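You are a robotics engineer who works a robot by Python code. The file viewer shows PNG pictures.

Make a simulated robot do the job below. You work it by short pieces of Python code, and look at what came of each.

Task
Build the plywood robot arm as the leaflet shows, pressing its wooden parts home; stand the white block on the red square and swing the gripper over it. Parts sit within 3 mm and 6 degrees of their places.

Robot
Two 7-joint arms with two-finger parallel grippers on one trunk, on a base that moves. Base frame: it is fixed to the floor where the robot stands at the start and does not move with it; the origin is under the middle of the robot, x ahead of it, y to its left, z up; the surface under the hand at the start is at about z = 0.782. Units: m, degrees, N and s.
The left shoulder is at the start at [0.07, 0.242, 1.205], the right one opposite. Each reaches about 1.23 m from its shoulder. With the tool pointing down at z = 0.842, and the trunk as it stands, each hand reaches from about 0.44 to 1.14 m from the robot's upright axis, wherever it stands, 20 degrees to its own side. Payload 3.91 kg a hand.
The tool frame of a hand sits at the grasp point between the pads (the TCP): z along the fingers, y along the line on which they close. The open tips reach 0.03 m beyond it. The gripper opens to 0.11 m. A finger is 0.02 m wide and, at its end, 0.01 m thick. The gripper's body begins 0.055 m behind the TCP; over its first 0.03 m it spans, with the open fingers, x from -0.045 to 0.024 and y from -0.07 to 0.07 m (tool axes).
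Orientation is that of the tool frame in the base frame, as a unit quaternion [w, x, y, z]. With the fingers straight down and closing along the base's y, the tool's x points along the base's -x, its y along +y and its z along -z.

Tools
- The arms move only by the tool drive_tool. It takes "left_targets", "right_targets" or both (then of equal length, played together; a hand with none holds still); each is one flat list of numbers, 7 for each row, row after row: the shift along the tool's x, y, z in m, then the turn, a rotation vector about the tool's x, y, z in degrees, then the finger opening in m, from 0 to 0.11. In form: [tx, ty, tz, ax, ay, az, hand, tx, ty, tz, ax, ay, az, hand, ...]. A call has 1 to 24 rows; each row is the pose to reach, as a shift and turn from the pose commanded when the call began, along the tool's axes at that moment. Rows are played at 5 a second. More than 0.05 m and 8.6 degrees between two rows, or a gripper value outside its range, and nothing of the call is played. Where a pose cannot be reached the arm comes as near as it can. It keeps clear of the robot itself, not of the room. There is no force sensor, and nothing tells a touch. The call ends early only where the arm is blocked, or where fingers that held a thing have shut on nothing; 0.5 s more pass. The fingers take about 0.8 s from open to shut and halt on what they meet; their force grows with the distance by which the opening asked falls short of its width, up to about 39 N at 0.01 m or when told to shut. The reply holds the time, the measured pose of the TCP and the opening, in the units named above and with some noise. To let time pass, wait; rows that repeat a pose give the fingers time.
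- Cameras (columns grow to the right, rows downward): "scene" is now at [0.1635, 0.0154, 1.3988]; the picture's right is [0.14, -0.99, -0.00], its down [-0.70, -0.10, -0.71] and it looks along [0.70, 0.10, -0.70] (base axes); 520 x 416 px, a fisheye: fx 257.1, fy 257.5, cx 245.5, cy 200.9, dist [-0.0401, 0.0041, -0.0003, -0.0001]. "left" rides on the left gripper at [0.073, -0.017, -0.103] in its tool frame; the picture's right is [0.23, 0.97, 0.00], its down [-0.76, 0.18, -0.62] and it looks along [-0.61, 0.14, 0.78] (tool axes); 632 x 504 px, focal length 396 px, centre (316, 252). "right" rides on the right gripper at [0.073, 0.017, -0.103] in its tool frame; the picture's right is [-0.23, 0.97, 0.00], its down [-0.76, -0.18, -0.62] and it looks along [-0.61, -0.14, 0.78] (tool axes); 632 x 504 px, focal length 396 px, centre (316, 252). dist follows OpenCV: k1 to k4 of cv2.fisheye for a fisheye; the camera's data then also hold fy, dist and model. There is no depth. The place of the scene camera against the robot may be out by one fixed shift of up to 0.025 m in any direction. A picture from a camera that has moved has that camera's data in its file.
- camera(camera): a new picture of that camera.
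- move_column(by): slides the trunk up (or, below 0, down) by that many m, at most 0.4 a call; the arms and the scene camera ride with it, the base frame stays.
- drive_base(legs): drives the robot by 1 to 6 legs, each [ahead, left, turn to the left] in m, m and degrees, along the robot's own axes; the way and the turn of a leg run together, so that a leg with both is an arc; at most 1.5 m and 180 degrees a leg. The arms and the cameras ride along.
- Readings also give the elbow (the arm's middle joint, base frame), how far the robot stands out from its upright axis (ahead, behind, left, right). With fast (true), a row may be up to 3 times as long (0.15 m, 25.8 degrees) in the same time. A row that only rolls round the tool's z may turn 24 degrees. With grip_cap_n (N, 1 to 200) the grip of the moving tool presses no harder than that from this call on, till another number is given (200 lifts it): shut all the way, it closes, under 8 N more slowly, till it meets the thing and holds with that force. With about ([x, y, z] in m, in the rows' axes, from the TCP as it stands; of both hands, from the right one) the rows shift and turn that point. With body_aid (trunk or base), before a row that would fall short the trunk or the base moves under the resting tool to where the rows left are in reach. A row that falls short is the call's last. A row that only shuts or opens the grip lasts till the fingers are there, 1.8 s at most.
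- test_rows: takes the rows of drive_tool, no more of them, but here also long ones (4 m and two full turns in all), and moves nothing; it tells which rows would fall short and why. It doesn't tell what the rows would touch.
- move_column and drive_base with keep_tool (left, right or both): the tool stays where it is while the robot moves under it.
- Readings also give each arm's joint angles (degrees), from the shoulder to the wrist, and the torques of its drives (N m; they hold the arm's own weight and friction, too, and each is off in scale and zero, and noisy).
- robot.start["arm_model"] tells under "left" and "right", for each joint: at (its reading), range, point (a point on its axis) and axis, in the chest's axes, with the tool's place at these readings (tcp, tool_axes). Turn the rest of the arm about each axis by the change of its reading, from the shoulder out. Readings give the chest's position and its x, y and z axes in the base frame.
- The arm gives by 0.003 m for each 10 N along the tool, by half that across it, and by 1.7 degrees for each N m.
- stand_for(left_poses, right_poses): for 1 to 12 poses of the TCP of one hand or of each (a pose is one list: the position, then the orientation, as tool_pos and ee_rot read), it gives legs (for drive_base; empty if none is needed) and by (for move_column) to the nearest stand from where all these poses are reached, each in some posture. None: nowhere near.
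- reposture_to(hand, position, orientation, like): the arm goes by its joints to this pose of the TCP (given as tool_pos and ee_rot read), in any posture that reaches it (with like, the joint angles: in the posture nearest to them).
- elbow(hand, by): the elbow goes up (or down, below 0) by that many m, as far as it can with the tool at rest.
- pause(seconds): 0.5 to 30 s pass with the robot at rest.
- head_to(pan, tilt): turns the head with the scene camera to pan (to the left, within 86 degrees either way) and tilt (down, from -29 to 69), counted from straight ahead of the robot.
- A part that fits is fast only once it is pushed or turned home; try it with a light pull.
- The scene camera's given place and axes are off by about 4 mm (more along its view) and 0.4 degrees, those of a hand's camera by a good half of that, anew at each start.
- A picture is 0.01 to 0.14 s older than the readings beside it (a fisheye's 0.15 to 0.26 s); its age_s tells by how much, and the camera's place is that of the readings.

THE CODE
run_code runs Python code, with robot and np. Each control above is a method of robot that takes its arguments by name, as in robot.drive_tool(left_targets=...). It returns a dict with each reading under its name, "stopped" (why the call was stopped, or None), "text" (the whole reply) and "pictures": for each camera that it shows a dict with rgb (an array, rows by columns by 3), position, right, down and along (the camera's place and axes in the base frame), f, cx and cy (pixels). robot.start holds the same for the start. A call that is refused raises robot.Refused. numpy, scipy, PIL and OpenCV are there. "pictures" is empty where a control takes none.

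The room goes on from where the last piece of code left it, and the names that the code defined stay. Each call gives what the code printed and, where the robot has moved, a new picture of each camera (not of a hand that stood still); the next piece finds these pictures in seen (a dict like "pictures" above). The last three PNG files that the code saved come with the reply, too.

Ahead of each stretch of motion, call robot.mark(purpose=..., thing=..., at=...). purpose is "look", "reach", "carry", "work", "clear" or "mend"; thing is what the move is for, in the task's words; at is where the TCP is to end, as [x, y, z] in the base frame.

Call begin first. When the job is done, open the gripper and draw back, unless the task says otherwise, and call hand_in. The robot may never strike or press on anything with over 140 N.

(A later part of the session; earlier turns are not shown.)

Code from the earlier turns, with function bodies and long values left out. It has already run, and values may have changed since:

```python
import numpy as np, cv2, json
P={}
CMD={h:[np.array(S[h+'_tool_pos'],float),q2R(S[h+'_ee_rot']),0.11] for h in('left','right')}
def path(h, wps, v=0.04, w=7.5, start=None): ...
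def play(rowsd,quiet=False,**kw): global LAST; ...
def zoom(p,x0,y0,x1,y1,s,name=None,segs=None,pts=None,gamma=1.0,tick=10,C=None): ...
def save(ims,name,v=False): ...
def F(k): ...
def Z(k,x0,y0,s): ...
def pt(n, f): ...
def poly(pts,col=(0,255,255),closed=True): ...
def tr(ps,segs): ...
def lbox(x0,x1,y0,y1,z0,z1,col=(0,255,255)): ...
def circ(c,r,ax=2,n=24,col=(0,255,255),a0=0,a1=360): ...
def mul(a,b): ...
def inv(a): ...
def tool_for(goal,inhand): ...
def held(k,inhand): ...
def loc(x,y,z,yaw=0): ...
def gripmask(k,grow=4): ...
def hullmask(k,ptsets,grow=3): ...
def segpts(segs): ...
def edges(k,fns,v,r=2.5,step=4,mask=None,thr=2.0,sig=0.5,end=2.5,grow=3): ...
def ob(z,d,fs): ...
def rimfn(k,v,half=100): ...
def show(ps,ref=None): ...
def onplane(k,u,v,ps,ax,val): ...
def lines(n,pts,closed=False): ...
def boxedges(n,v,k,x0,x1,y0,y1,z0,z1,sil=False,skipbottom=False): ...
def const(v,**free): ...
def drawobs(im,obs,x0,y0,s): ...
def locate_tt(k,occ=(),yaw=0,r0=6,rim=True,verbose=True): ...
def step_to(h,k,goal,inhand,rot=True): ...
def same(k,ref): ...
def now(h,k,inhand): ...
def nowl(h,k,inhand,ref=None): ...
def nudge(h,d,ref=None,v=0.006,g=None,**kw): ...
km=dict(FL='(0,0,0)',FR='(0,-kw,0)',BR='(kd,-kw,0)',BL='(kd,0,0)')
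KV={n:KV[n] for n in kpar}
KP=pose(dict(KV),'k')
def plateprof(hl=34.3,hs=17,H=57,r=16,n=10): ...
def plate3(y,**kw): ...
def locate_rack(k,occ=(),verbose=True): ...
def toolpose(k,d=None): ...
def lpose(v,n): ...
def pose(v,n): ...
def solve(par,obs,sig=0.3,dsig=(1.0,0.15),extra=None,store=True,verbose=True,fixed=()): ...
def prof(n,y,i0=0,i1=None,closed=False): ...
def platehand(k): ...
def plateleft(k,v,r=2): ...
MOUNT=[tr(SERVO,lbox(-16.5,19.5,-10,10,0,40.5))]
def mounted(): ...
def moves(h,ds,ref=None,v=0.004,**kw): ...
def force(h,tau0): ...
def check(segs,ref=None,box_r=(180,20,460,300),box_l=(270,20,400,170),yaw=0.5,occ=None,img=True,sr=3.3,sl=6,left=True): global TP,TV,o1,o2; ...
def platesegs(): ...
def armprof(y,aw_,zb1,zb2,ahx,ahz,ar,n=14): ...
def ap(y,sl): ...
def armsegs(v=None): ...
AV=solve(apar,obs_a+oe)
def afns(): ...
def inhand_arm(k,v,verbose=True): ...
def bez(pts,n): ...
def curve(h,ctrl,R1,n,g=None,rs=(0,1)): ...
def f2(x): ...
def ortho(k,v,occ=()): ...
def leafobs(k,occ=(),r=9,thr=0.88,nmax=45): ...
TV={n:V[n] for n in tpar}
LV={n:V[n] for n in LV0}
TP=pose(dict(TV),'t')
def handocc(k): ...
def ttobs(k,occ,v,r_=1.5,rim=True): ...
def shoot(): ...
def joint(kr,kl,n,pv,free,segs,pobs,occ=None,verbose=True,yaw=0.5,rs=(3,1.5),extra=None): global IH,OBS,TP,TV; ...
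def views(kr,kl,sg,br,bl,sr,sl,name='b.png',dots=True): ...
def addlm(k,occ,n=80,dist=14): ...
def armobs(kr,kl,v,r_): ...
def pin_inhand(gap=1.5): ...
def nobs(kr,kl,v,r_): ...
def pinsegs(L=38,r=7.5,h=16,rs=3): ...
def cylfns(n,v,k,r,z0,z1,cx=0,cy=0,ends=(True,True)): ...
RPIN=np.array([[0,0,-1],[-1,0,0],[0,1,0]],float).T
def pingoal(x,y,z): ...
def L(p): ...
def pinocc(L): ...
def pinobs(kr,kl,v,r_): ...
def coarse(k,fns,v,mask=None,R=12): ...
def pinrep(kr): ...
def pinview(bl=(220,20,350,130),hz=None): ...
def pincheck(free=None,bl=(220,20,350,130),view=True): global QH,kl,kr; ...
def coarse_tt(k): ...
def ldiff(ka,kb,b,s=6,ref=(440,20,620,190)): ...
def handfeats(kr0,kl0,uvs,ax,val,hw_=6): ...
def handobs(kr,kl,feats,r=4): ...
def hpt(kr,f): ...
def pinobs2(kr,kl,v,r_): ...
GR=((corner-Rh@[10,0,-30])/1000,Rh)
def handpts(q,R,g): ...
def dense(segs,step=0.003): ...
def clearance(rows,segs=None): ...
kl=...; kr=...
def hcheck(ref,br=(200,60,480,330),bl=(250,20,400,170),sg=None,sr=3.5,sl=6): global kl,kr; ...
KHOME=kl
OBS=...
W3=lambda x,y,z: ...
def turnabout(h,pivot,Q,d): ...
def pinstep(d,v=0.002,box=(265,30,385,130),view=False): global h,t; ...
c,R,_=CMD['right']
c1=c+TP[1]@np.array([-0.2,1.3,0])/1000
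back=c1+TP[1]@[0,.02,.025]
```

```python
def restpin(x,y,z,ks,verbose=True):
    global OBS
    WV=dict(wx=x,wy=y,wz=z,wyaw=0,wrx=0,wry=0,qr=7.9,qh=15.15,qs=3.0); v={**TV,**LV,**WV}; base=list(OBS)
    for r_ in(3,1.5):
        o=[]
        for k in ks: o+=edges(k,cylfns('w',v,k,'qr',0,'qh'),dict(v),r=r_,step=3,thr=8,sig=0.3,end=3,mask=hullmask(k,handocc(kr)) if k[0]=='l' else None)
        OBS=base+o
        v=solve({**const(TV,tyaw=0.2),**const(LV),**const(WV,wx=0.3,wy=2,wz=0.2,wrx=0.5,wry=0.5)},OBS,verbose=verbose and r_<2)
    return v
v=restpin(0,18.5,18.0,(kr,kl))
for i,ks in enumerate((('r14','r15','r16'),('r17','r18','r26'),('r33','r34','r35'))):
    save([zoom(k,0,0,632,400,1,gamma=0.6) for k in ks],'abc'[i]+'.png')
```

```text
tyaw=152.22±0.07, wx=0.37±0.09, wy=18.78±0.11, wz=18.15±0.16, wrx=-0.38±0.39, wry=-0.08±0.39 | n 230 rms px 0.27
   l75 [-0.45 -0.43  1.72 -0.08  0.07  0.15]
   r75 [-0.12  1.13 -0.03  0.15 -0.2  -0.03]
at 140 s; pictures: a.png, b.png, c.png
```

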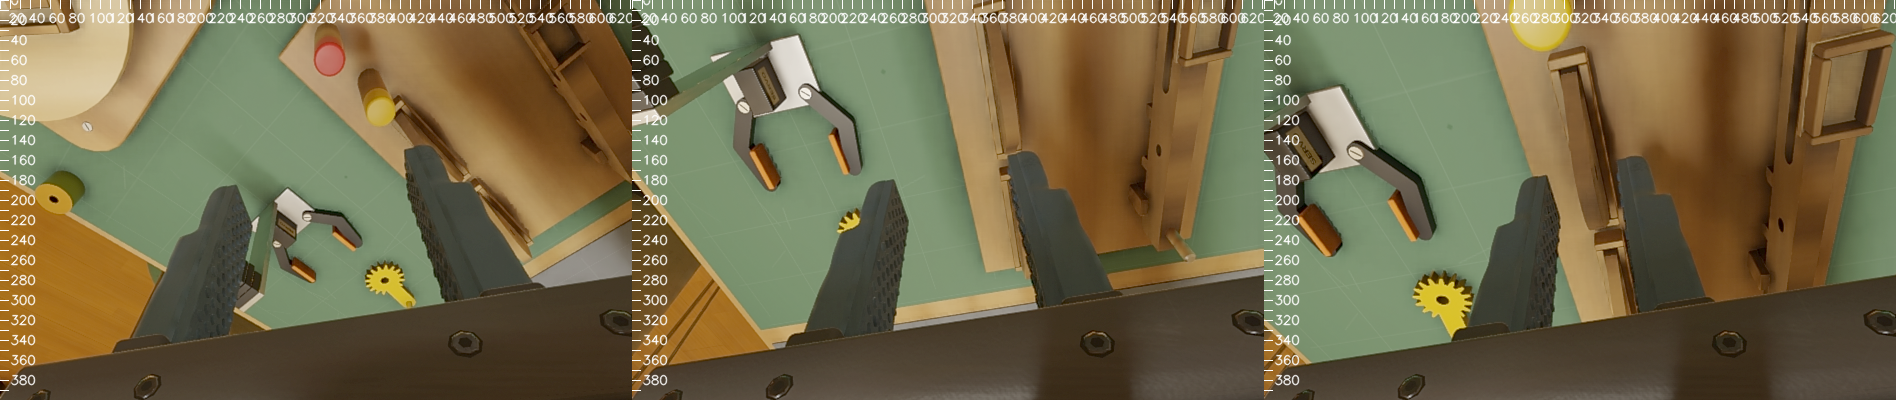

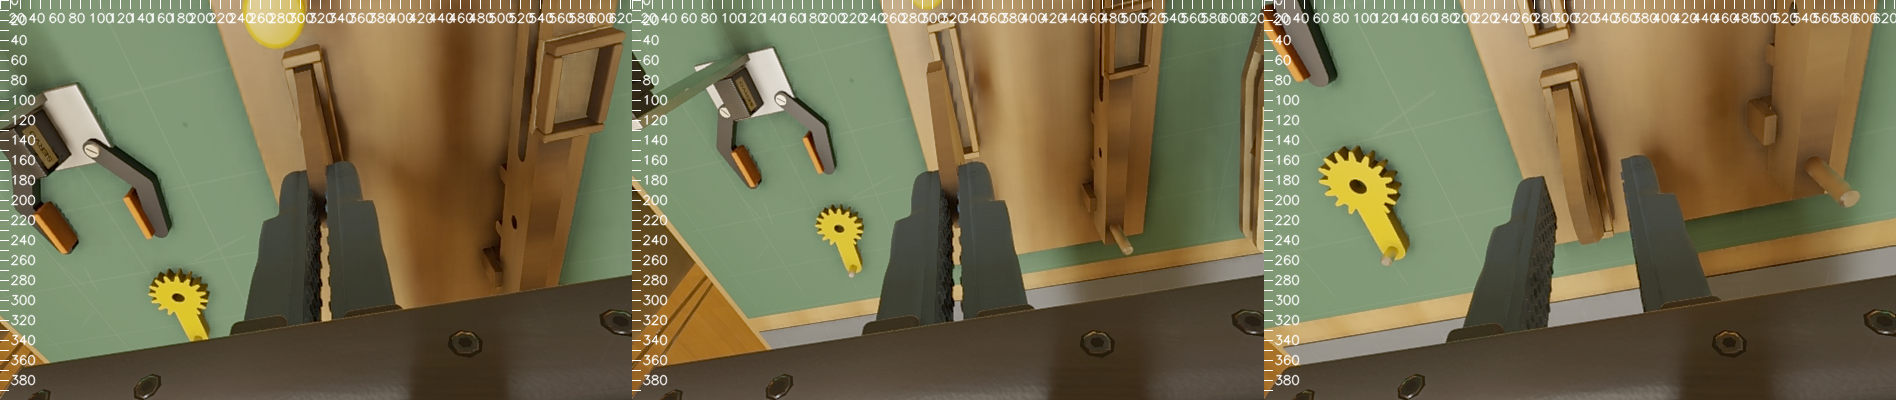

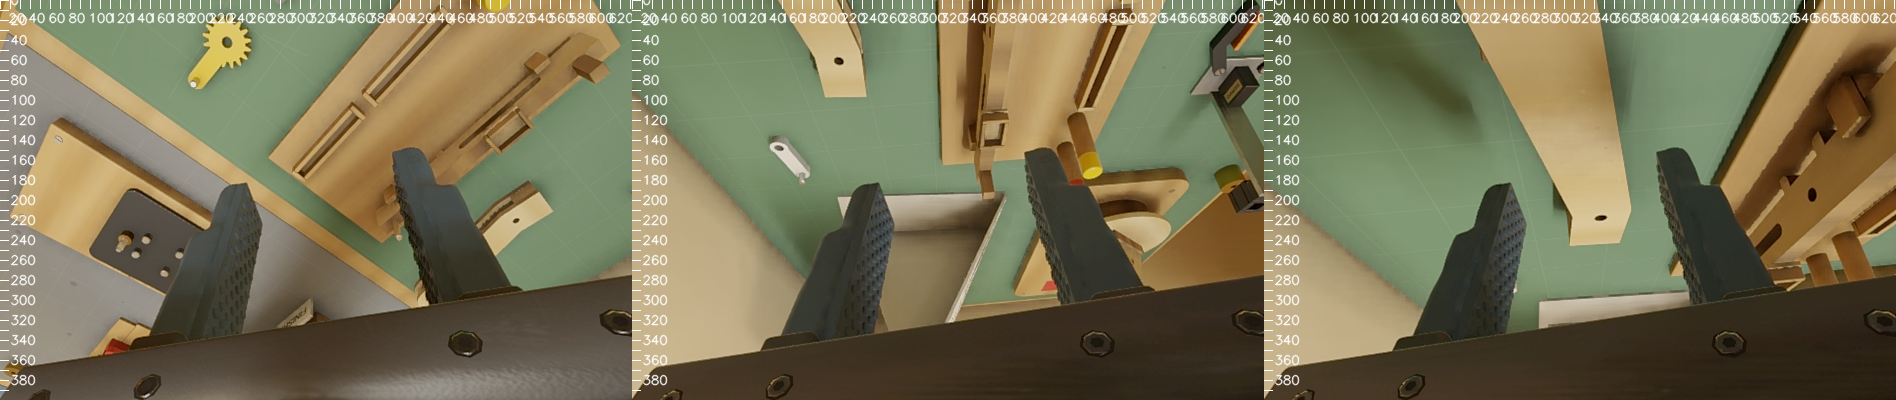

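```python
for k in('r9','r14','r15','r16','r17','r18','r26','r33','r34','r35','r36','r37','r38','r49','r50','l15','l49'):
    if k in P: print(k,np.round(mul(inv(KP),(F(k)['position'],np.eye(3)))[0]*1000), None if P[k].get('delta') is None else np.round(P[k]['delta'],2))
print(KV,km)
zoom('r33',350,10,632,260,5,'a.png',gamma=0.6)
save([zoom('r16',470,0,632,310,4,gamma=0.5),zoom('r35',440,0,632,310,4,gamma=0.5),zoom('r15',480,0,620,280,4.4,gamma=0.5)],'b.png')
save([zoom('r9',0,0,632,400,1.5,gamma=0.6),zoom('r37',0,0,632,400,1.5,gamma=0.6)],'c.png')
```

```text
r9 [ 32. -68. 311.] [ 0.61 -0.33 -0.2   0.12  0.09 -0.02]
r14 [ 60.  22. 271.] [-0.77 -0.53  2.55  0.07  0.04 -0.03]
r15 [ 17. -44. 228.] [ 0.31 -0.69 -0.23  0.03 -0.   -0.12]
r16 [ 42. -38. 171.] [ 0.52  0.74 -0.24 -0.3  -0.08 -0.07]
r17 [ 43. -40. 171.] [-1.21 -0.18 -0.73 -0.17 -0.   -0.01]
r18 [ 43. -36. 248.] None
r26 [  46. -126.  168.] [-0.62  0.2  -0.86 -0.12  0.04 -0.02]
r33 [ -69. -100.  332.] None
r34 [ 168. -320.  243.] [ 0.05 -0.65  0.43 -0.02 -0.02  0.03]
r35 [ 237. -314.  114.] [ 0.18  0.13  1.52 -0.01  0.01  0.07]
r36 [ 240. -312.   80.] None
r37 [ 208. -292.  209.] None
r38 [-140.  101.  317.] [ 0.96  1.01  2.59 -0.22  0.16 -0.04]
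r49 [  84. -157.  132.] [-1.02  1.06 -0.15  0.16  0.11 -0.05]
r50 [  75. -138.  108.] [-0.    0.99  3.1  -0.02 -0.02 -0.08]
l15 [-405.  171.  210.] [ 0.09  0.05  0.02  0.1  -0.    0.04]
l49 [-405.  171.  211.] [-0.35 -0.24  1.06 -0.04 -0.05  0.09]
{'kx': 746.2461463976467, 'ky': 254.03965311554998, 'kz': 790.5338382157579, 'kyaw': 16.13090463751963, 'kw': 246.72893798189395, 'kd': 148.16775221201038, 'hx': 29.704539503367855, 'hw': 7.418633490709441, 'hy1': -111.89083231986298, 'hy2': -201.3821420487586, 'hl': 39.265566563033815, 'hh': 10.597026571928424, 'rx_': 29.064571532144118, 'ry_': -14.050095565187563, 'rz_': 58.970100457158395, 'yx': 29.554216363842727, 'yy': -51.23461617883168, 'yz': 59.0067040247196} {'FL': '(0,0,0)', 'FR': '(0,-kw,0)', 'BR': '(kd,-kw,0)', 'BL': '(kd,0,0)', '1Lf': '(hx+-1*hw,hy1+1*hl,hh)', '1Lf0': '(hx+-1*hw,hy1+1*hl,0)', '1Lb': '(hx+1*hw,hy1+1*hl,hh)', '1Lb0': '(hx+1*hw,hy1+1*hl,0)', '1Rf': '(hx+-1*hw,hy1+-1*hl,hh)', '1Rf0': '(hx+-1*hw,hy1+-1*hl,0)', '1Rb': '(hx+1*hw,hy1+-1*hl,hh)', '1Rb0': '(hx+1*hw,hy1+-1*hl,0)', '2Lf': '(hx+-1*hw,hy2+1*hl,hh)', '2Lf0': '(hx+-1*hw,hy2+1*hl,0)', '2Lb': '(hx+1*hw,hy2+1*hl,hh)', '2Lb0': '(hx+1*hw,hy2+1*hl,0)', '2Rf': '(hx+-1*hw,hy2+-1*hl,hh)', '2Rf0': '(hx+-1*hw,hy2+-1*hl,0)', '2Rb': '(hx+1*hw,hy2+-1*hl,hh)', '2Rb0': '(hx+1*hw,hy2+-1*hl,0)'}
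at 140 s; pictures: a.png, c.png
```

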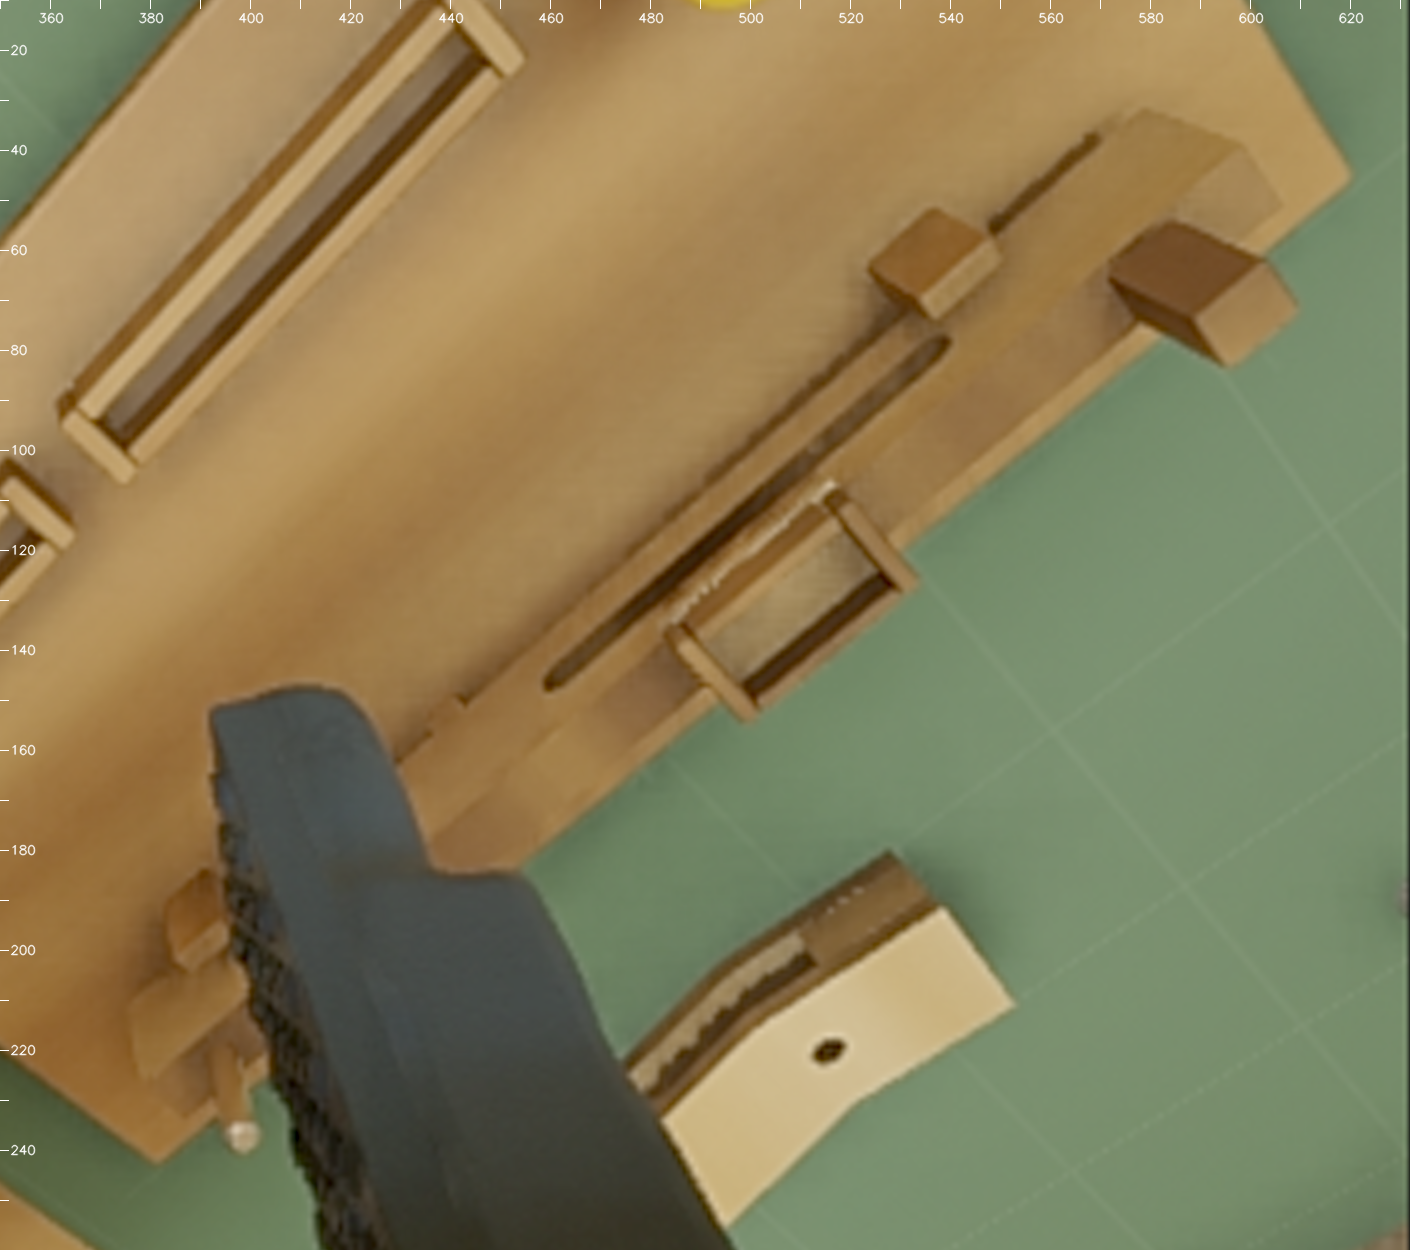

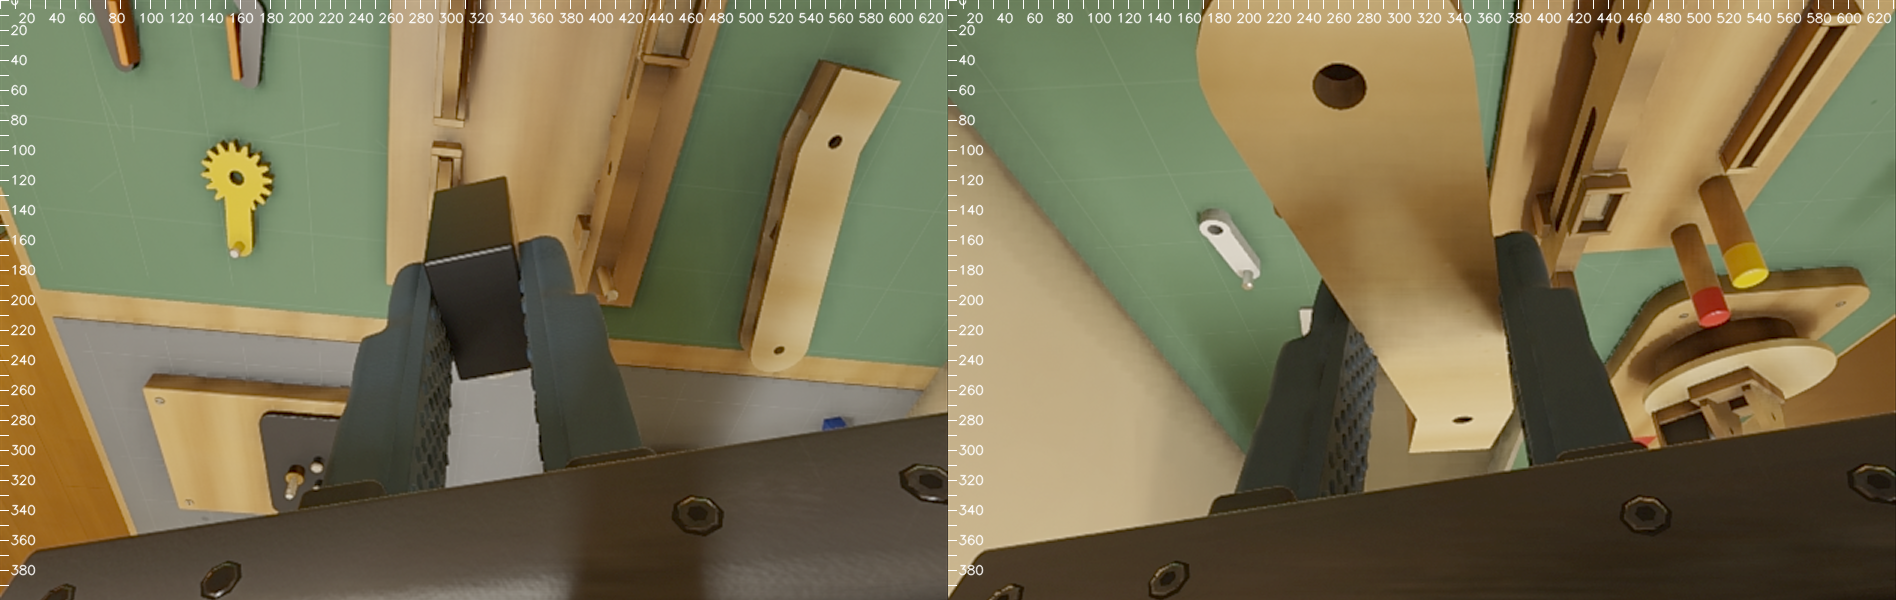

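```python
save([zoom('r16',470,0,632,300,3.6,gamma=0.5),zoom('r35',440,0,632,300,3.6,gamma=0.5),zoom('r15',480,0,620,280,3.8,gamma=0.5)],'b.png')
save([zoom('r34',300,0,420,215,4.5,gamma=0.55),zoom('l75',60,30,240,130,7,gamma=0.55)],'c.png')
```

```text
at 140 s; pictures: b.png, c.png
```

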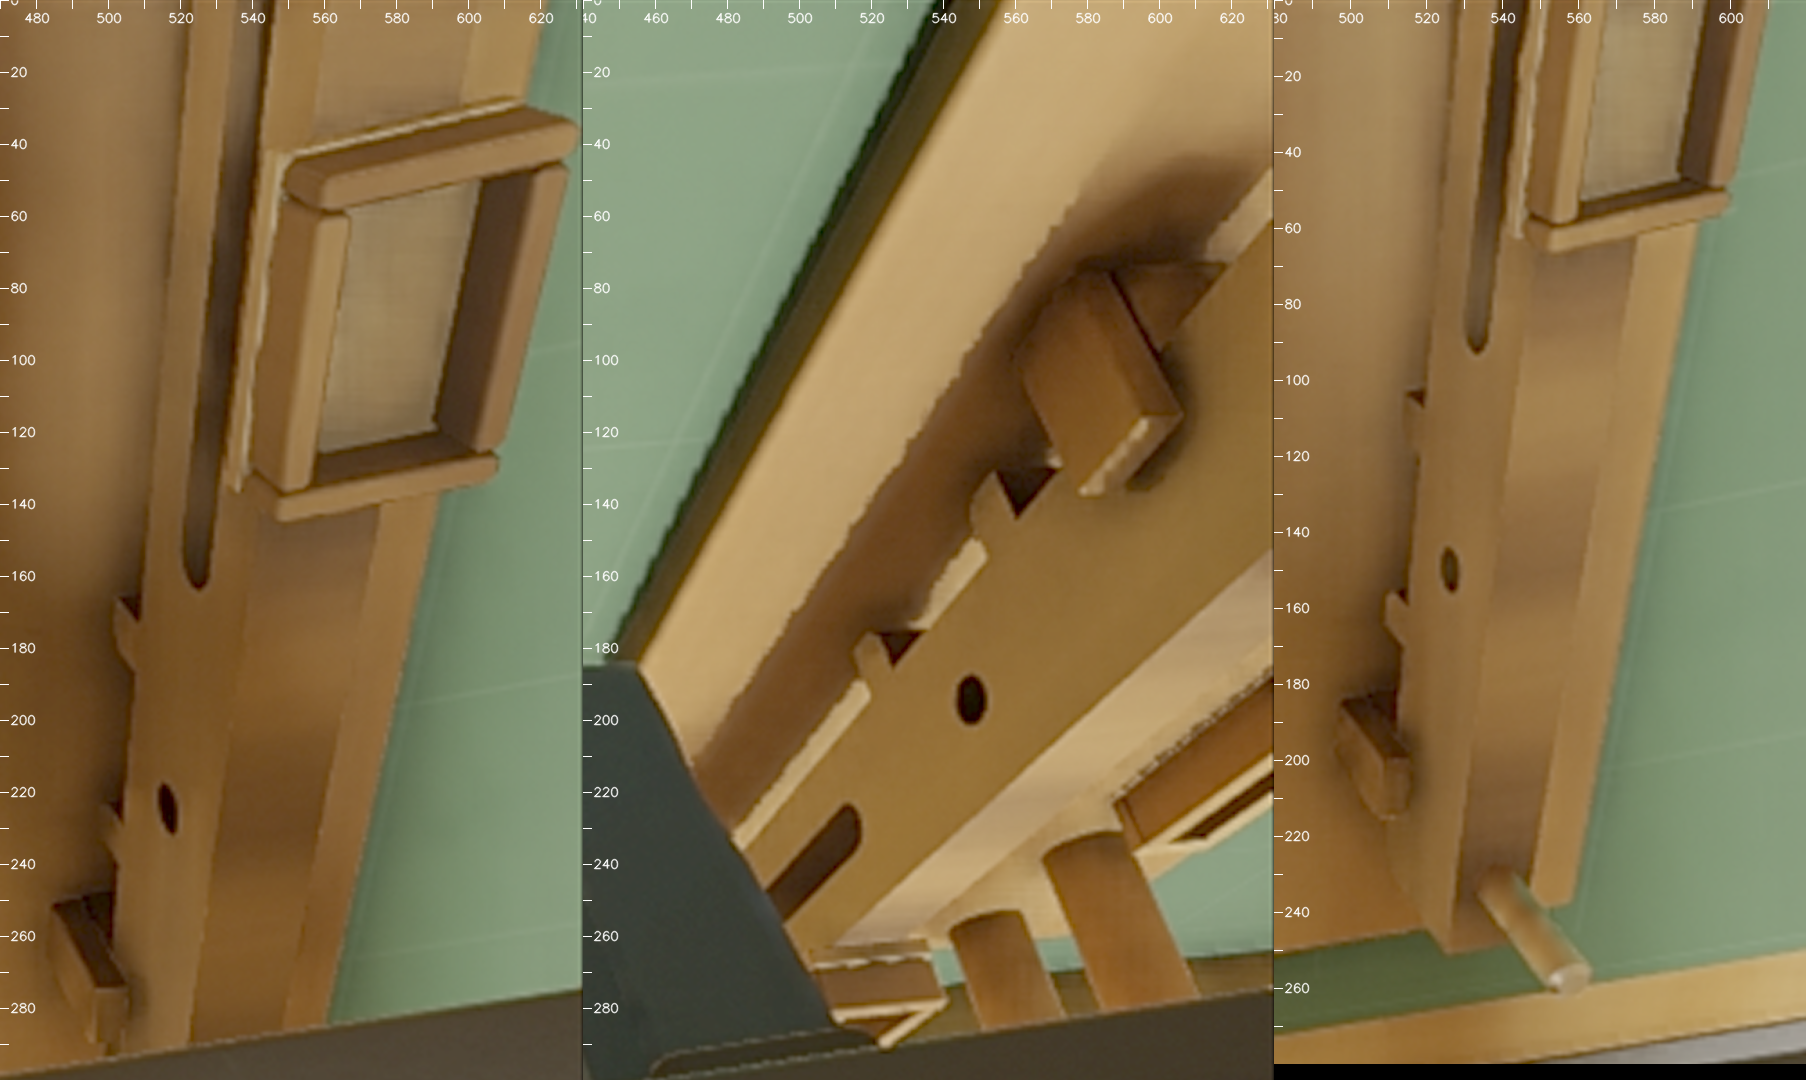

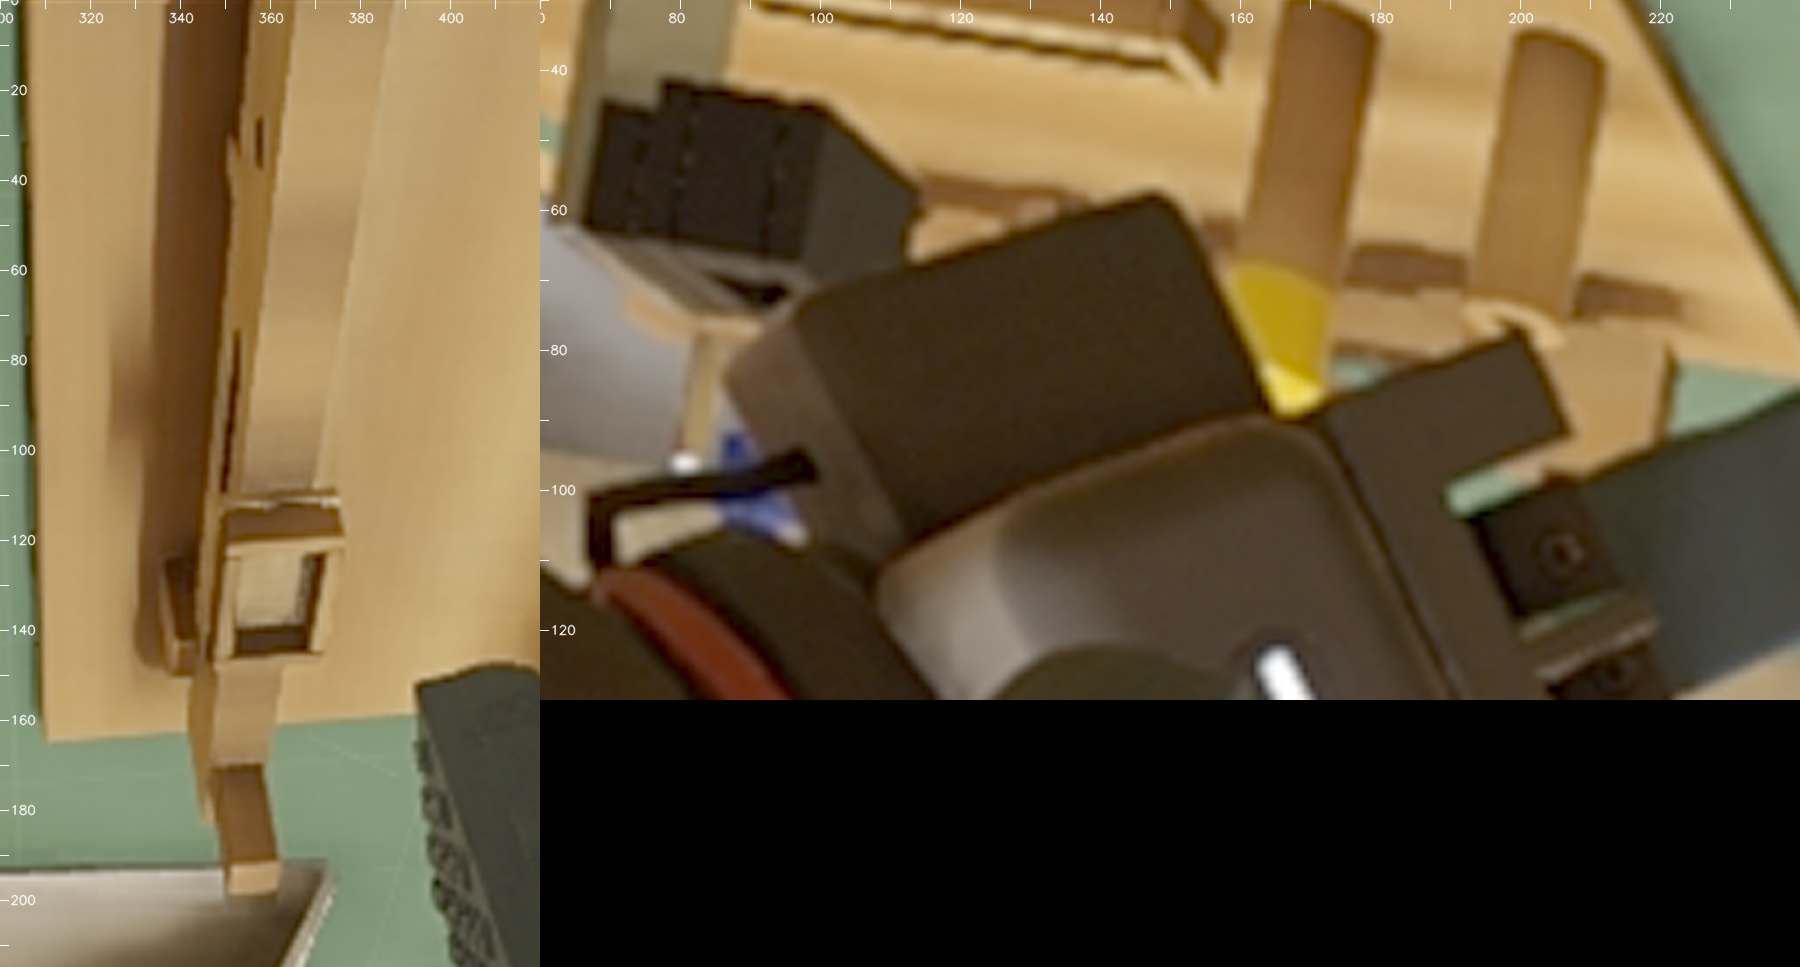

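```python
zoom('l67',80,40,240,125,11,'a.png',gamma=0.55)
save([zoom('l67',285,170,355,260,10,gamma=0.5),zoom('r26',470,0,632,230,4,gamma=0.5)],'b.png')
print(AV)
```

```text
{'ax': 986.1452928823678, 'ay': 212.44184315078903, 'az': 792.4502650973888, 'ayaw': 0.0, 'ary': -4.021830583445697, 'aw_': 14.807833961431914, 'ahx': 34.26128191501558, 'ahz': 149.86782723566716, 'ar': 17.13168493713295, 'at_': 10.838938993424703, 'ah1': 30.169674804170313, 'zb1': 32.86086970781788, 'zb2': 37.36705321479991}
at 140 s; pictures: a.png, b.png
```

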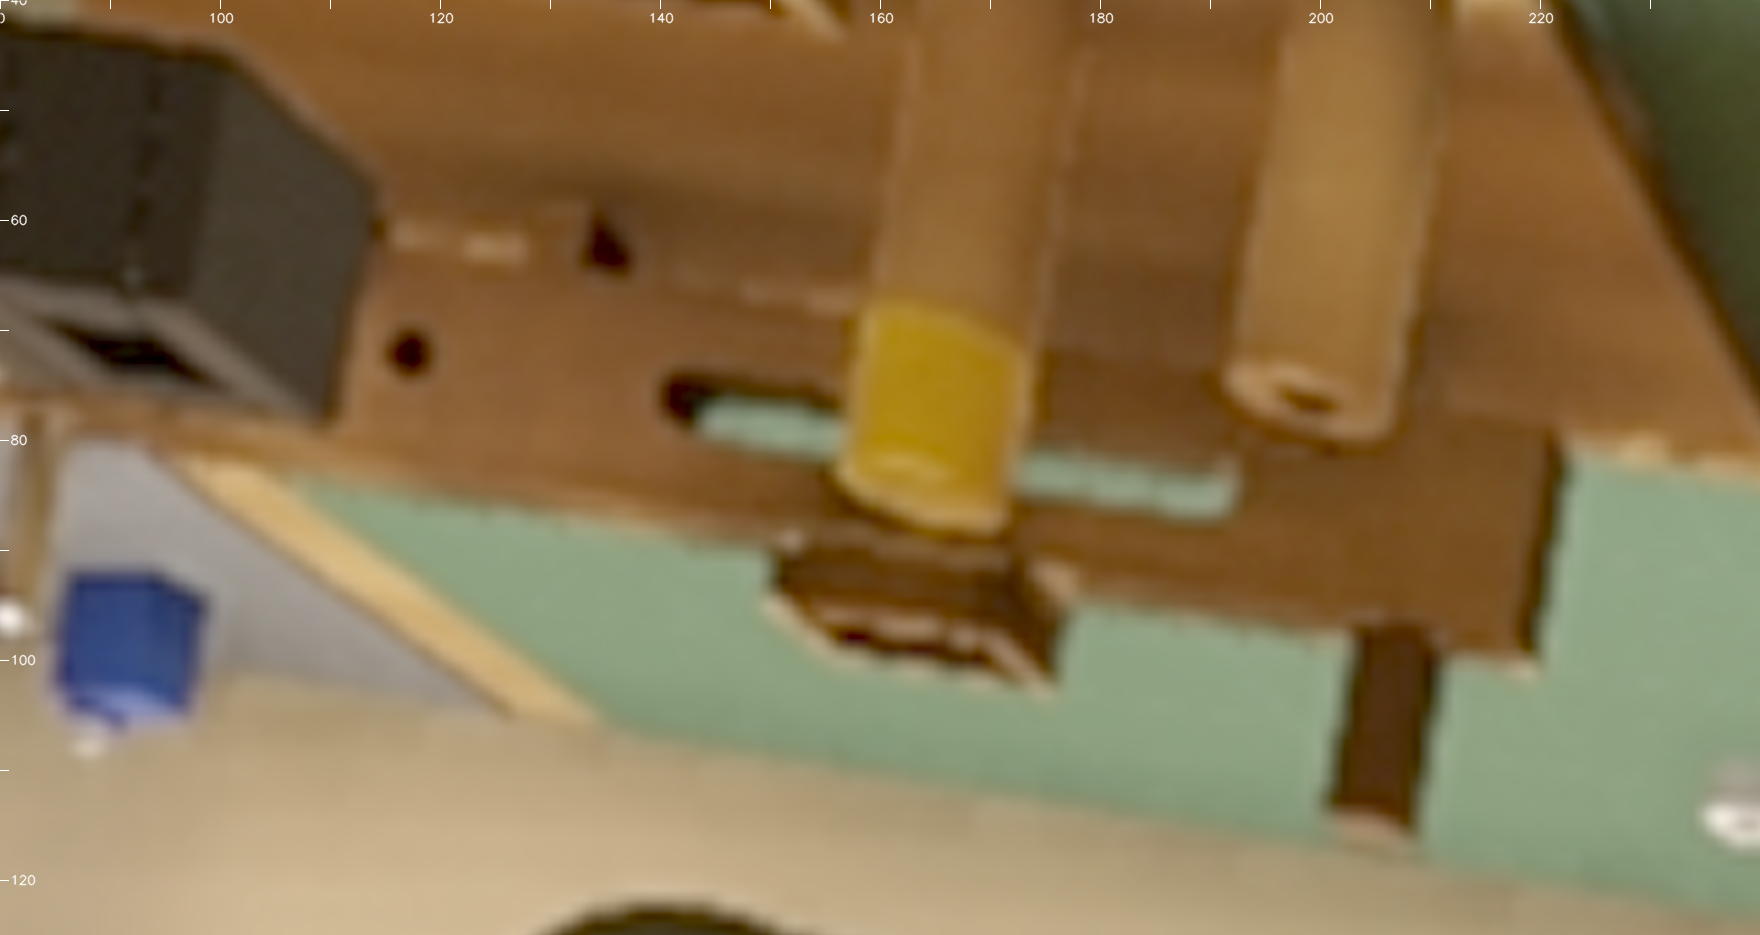

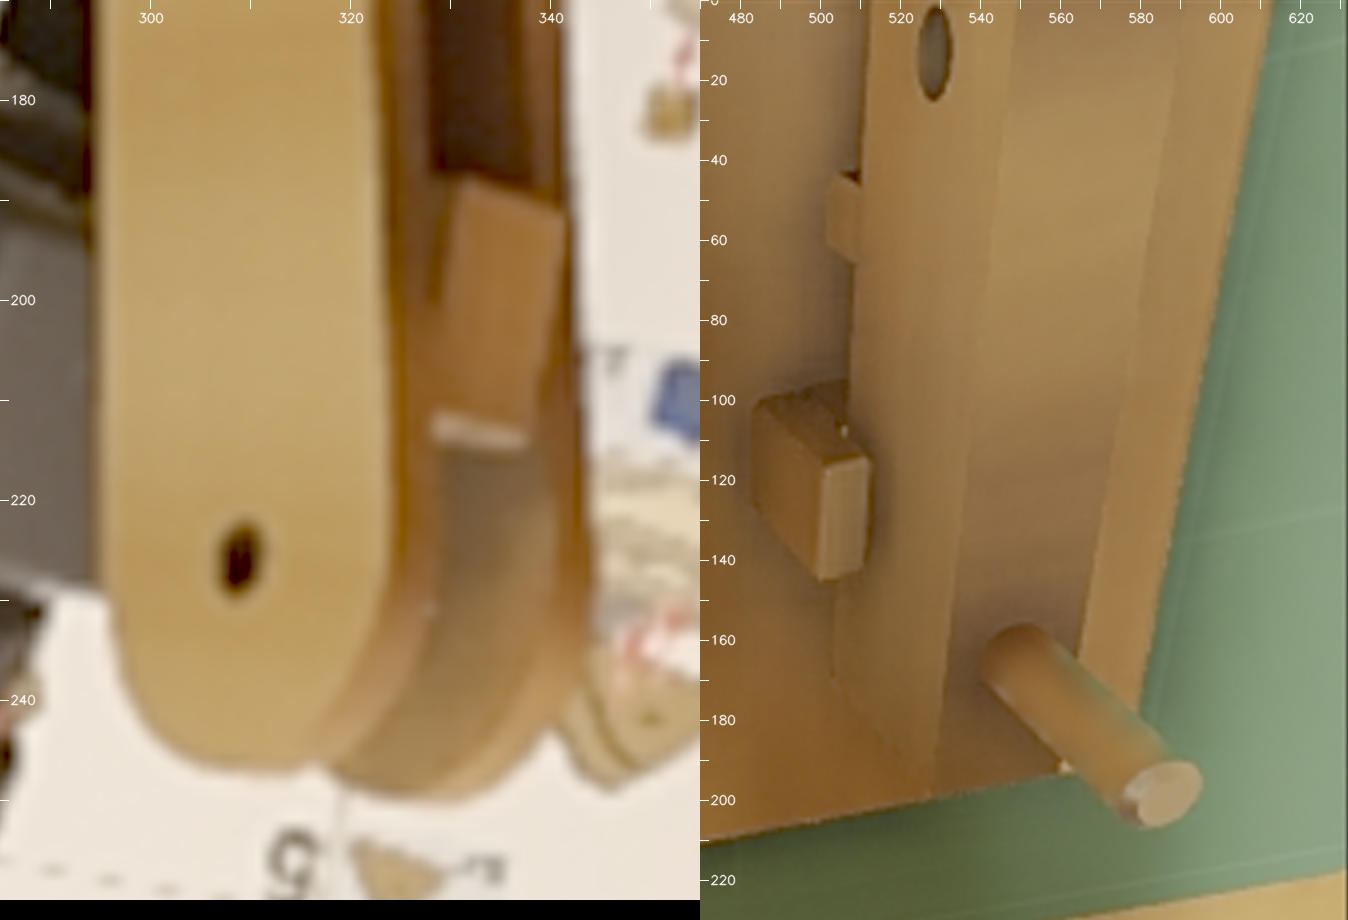

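```python
for k in('r33','r18','r37'):
    try: locate_rack(k,occ=[] if k!='r37' else [],verbose=True) if k!='r37' else None
    except Exception as ex: print(k,ex)
p0=mul(KP,loc(130,-165,19))[0]*1000
UV=dict(ux=p0[0],uy=p0[1],uz=p0[2],uyaw=106.1,urx=0,ury=0,ut=5.7,uh=12,ub=12,xt=141,xb=-55,tn=123,ta=5,tb=5,tz_=38,pc=66,pl=15,pw=9,pz=22,wp=-46,wr=3,wz_=40,n1=13,n2=19,m1=-13,m2=-19,nz=17,s0=30,s1=110)
um=dict(hF='(0,ut,0)',hB='(0,-ut,0)',tTF='(xt,ut,uh)',tTB='(xt,-ut,uh)',tBF='(xt,ut,-ub)',bTF='(xb,ut,uh)',bTB='(xb,-ut,uh)',bBF='(xb,ut,-ub)',wp='(wp,0,wz_)',s0F='(s0,ut,0)',s1F='(s1,ut,0)',s0B='(s0,-ut,0)')
for a,sa in(('p','+'),('m','-')):
    for b,sb in(('p','+'),('m','-')):
        um['T'+a+b]=f'(tn{sa}ta,{sb}tb,tz_)'; um['B'+a+b]=f'(tn{sa}ta,{sb}tb,uh)'; um['P'+a+b]=f'(pc{sa}pl,{sb}pw,pz)'
for n in('n1','n2','m1','m2'):
    for s_,y in(('F','ut'),('B','-ut')): um[n+s_+'0']=f'({n},{y},-nz)'; um[n+s_+'1']=f'({n},{y},-ub)'
uf={n:pt('u',e_) for n,e_ in um.items()}
UO=ob(Z('r33',350,10,5),dict(tTF=(1243,146),tTB=(1284,205),tBF=(1147,108),Tpp=(1265,261),Tpm=(1299,308),Tmm=(1228,367),Tmp=(1194,316),Bpp=(1173,220),Bmp=(1107,275),Ppp=(851,499),Ppm=(919,582),Pmm=(748,723),Pmp=(677,648),wp=(243,1137),s1F=(950,338),s0F=(545,690),bTF=(150,1078),bBF=(128,1015)),uf)
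UO+=ob(Z('r16',470,0,3.6),dict(hF=(167,809),s0F=(198,588),Ppp=(326,172),Ppm=(578,122),Pmm=(498,474),Pmp=(277,521),n2F0=(118,596),n1F0=(114,640),n2F1=(139,622),n1F1=(135,670),m1F0=(107,804),m1F1=(122,832)),uf)
UO+=ob(Z('r35',440-583/3.6,0,3.6),dict(hB=(972,699),m2B0=(996,470),m2B1=(1018,517),m1B0=(972,505),m1B1=(988,553),n1B0=(877,634),n1B1=(894,666),n2B0=(855,660),n2B1=(870,695),s0B=(856,815)),uf)
UO+=ob(Z('r15',480-1274/3.8,0,3.8),dict(hF=(1450,570),s0F=(1477,353),wp=(1569,978),bTF=(1448,955),Pmp=(1546,251),Pmm=(1728,212)),uf)
UO+=ob(Z('r26',470-700/4,0,4),dict(hF=(935,52),wp=(1162,794),bTF=(932,797),bBF=(833,680),m1F0=(832,173),m2F0=(828,232),m1F1=(860,198),m2F1=(858,265)),uf)
UO+=ob(Z('r34',300,0,4.5),dict(Tmm=(230,866),Tmp=(279,861),Tpp=(277,891),Tpm=(228,895),Bmm=(216,767),Bmp=(263,763),Pmm=(225,543),Pmp=(345,536),Ppp=(324,662),Ppm=(214,670),hB=(260,143)),uf)
UO+=ob(Z('l67',80,40,11),dict(hF=(410,353),s0F=(662,395),wp=(8,618)),uf)
UO=[o+(0.6,) for o in UO]
UV=solve({n:(x,10 if n not in('wr','urx','ury') else (0 if n=='wr' else 2)) for n,x in UV.items()},UO,dsig=(0.5,0.07),store=False)
```

```text
| n 41 rms px 0.24
   r33 [ 0.14 -0.25 -1.04  0.09  0.05  0.03]
 | n 21 rms px 0.08
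   r18 [-0.48 -1.82  0.04 -0.05  0.03 -0.05]
ux=900.56±0.36, uy=133.19±0.31, uz=813.75±0.52, uyaw=106.36±0.12, urx=0.45±0.29, ury=-0.22±0.20, ut=5.78±0.17, uh=12.67±0.36, ub=13.08±0.24, xt=140.17±0.42, xb=-62.40±0.40, tn=125.01±0.36, ta=4.65±0.13, tb=4.54±0.16, tz_=35.45±0.44, pc=65.00±0.25, pl=14.63±0.11, pw=9.38±0.09, pz=22.59±0.33, wp=-48.30±0.41, wz_=37.41±0.50, n1=12.85±0.30, n2=19.67±0.27, m1=-13.15±0.24, m2=-19.14±0.24, nz=20.21±0.26, s0=31.25±0.25, s1=103.56±0.48 | n 68 rms px 0.59
  large: 5 [(16, 'r33', 380.0, 225.6, [-1.5, 1.9]), (20, 'r16', 560.6, 47.8, [-0.1, 1.9]), (36, 'r35', 526.4, 185.0, [-0.6, 1.4]), (39, 'r35', 515.8, 226.4, [1.5, 0.2]), (51, 'r26', 502.0, 58.0, [0.0, 3.2])]
   l67 [ 0.04  0.24 -0.21  0.03  0.04  0.06]
   r15 [-0.29 -0.83  0.07 -0.05  0.02 -0.03]
   r16 [ 0.8   0.19 -0.04  0.03 -0.04  0.03]
   r26 [ 0.12  0.11 -0.22  0.01  0.   -0.01]
   r33 [-0.72 -0.13  0.13 -0.03  0.07  0.01]
   r34 [ 0.25 -0.27 -0.47 -0.05 -0.03 -0.02]
   r35 [-0.13  0.5   1.25  0.05  0.04 -0.02]
at 140 s; pictures: none, as the robot has not moved
```

```python
def upsegs(v=None):
    v=v or UV; t=v['ut']
    s=lbox(v['xb'],v['xt'],-t,t,-v['ub'],v['uh'])+lbox(v['tn']-v['ta'],v['tn']+v['ta'],-v['tb'],v['tb'],v['uh'],v['tz_'])+lbox(v['pc']-v['pl'],v['pc']+v['pl'],-v['pw'],v['pw'],v['uh'],v['pz'])
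    s+=lbox(v['n1'],v['n2'],-t,t,-v['nz'],-v['ub'])+lbox(v['m2'],v['m1'],-t,t,-v['nz'],-v['ub'])
    return s+poly(circ((0,t,0),3.4,1,12))+poly(circ((0,-t,0),3.4,1,12))+poly(circ((v['wp'],0,v['uh']),v['wr'],2,12))+poly(circ((v['wp'],0,v['wz_']),v['wr'],2,12))
def upparts(v=None):
    v=v or UV; t=v['ut']
    return [lbox(v['xb'],v['xt'],-t,t,-v['ub'],v['uh']),lbox(v['tn']-v['ta'],v['tn']+v['ta'],-v['tb'],v['tb'],v['uh'],v['tz_']),lbox(v['pc']-v['pl']-1,v['pc']+v['pl']+1,-v['pw']-1,v['pw']+1,v['uh'],v['pz']),lbox(v['n1'],v['n2'],-t,t,-v['nz'],-v['ub']),lbox(v['m2'],v['m1'],-t,t,-v['nz'],-v['ub']),lbox(v['wp']-3,v['wp']+3,-3,3,v['uh'],v['wz_'])]
UHF=pt('u','circ((0,ut,0),ur,1,16)'); UHB=pt('u','circ((0,-ut,0),ur,1,16)')
def slotfn(y): return pt('u',f'np.r_[circ((s0+sr,{y},0),sr,1,8,a0=90,a1=270),circ((s1-sr,{y},0),sr,1,8,a0=-90,a1=90),[(s0+sr,{y},sr)]]')
USF,USB=slotfn('ut'),slotfn('-ut')
def upobs1(k,v,r_,occ=(),step=6):
    ps=pose(dict(v),'u'); parts=[segpts(tr(ps,s_)) for s_ in upparts(v)]; occ=list(occ); front=(ps[1].T@(F(k)['position']-ps[0]))[1]>0
    o=edges(k,boxedges('u',v,k,'xb','xt','-ut','ut','-ub','uh'),dict(v),r=r_,step=step*2,thr=4,sig=0.4,mask=hullmask(k,occ+parts[1:]))
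    m=hullmask(k,occ)
    o+=edges(k,boxedges('u',v,k,'tn-ta','tn+ta','-tb','tb','uh','tz_',skipbottom=True),dict(v),r=r_,step=4,thr=5,sig=0.4,mask=m)
    o+=edges(k,[UHF if front else UHB],dict(v),r=min(r_,2),step=2.5,end=0.5,thr=5,sig=0.4,mask=m)+edges(k,[USF if front else USB],dict(v),r=min(r_,2),step=step,end=0.5,thr=5,sig=0.4,mask=hullmask(k,occ+parts[2:3]))
    o+=edges(k,cylfns('u',v,k,'wr','uh+3','wz_',cx='wp',ends=(False,True)),dict(v),r=r_,step=4,thr=6,sig=0.4,mask=m)
    mb=hullmask(k,occ+parts[:1],1)
    for a,b in(('n1','n2'),('m2','m1')): o+=edges(k,boxedges('u',v,k,a,b,'-ut','ut','-nz','-ub'),dict(v),r=min(r_,2),step=3,end=2,thr=5,sig=0.4,mask=mb)
    return o
UV.update(ur=3.4,sr=4.5)
posts=[segpts(tr(pose(dict(UV),'u'),lbox(x-8,x+8,-12,12,-24,-2))) for x in(-38,110)]
tubes=[segpts(tr(KP,lbox(20,40,y-10,y+10,0,62))) for y in(-14,-51)]+[segpts(lbox(600,720,120,220,790,890))/1000]
v={**KV,**UV}
for r_ in(2,1.3):
    OBS=[]
    for k in('r33','r16','r35','r15','r26','r34','l67','r14','r9','r18'):
        OBS+=upobs1(k,v,r_,posts+(tubes if k[0]=='l' else []),step=8)
    v=solve({**const(KV),**{n:(v[n],3 if n not in('urx','ury') else 0.5) for n in UV}},OBS+[o[:4]+(1.0,) for o in UO],dsig=(0.5,0.07),store=r_>1.5,verbose=r_<1.5)
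UV={n:v[n] for n in UV}
sg=tr(pose(dict(UV),'u'),upsegs())
views('r35','r26',sg,(470,60,632,300),(470,0,632,230),4,4,'a.png')
views('r33','l67',sg,(370,20,620,250),(80,40,240,125),4,5.5,'b.png')
```

```text
ux=900.61±0.26, uy=133.33±0.26, uz=813.41±0.37, uyaw=106.25±0.04, urx=0.09±0.09, ury=0.04±0.08, ut=5.86±0.02, uh=12.92±0.08, ub=13.02±0.09, xt=140.37±0.28, xb=-62.03±0.19, tn=124.87±0.24, ta=4.68±0.06, tb=4.78±0.07, tz_=36.28±0.19, pc=64.98±0.20, pl=14.65±0.15, pw=9.35±0.13, pz=23.23±0.23, wp=-47.98±0.18, wr=3.04±0.04, wz_=37.73±0.19, n1=12.62±0.14, n2=19.15±0.13, m1=-12.48±0.11, m2=-19.01±0.12, nz=20.45±0.12, s0=31.17±0.15, s1=103.73±0.66, ur=3.27±0.04, sr=3.82±0.05 | n 564 rms px 0.42
  large: 15 [(512, 'r33', 380.0, 225.6, [-1.6, 1.6]), (513, 'r33', 375.6, 213.0, [-0.5, -1.4]), (515, 'r16', 525.0, 163.3, [-1.8, -0.7]), (516, 'r16', 560.6, 47.8, [-0.2, 1.5]), (524, 'r16', 499.7, 223.3, [-1.2, -2.0]), (525, 'r16', 503.9, 231.1, [0.1, -1.4]), (529, 'r35', 548.1, 140.3, [-1.5, 1.3]), (531, 'r35', 521.7, 176.1, [-0.7, -1.5])]
   l67 [-0.08  0.52  0.24  0.03 -0.04  0.09]
   r14 [-0.14 -0.03  0.08 -0.01  0.03  0.  ]
   r15 [-0.18 -0.73 -0.05 -0.04  0.01 -0.03]
   r16 [ 0.94  0.39 -0.03  0.04 -0.02  0.  ]
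   r18 [-0.3  -1.28 -0.05 -0.07  0.05 -0.  ]
   r26 [ 0.14  0.41 -0.38  0.03  0.01 -0.04]
   r33 [-0.62  0.01 -0.22 -0.02  0.04  0.05]
   r34 [ 0.22 -0.31 -0.38 -0.06 -0.05 -0.02]
   r35 [-0.25  0.67  0.67  0.05  0.02  0.01]
   r9 [ 0.56 -0.16  0.23 -0.02 -0.06 -0.  ]
at 140 s; pictures: a.png, b.png
```

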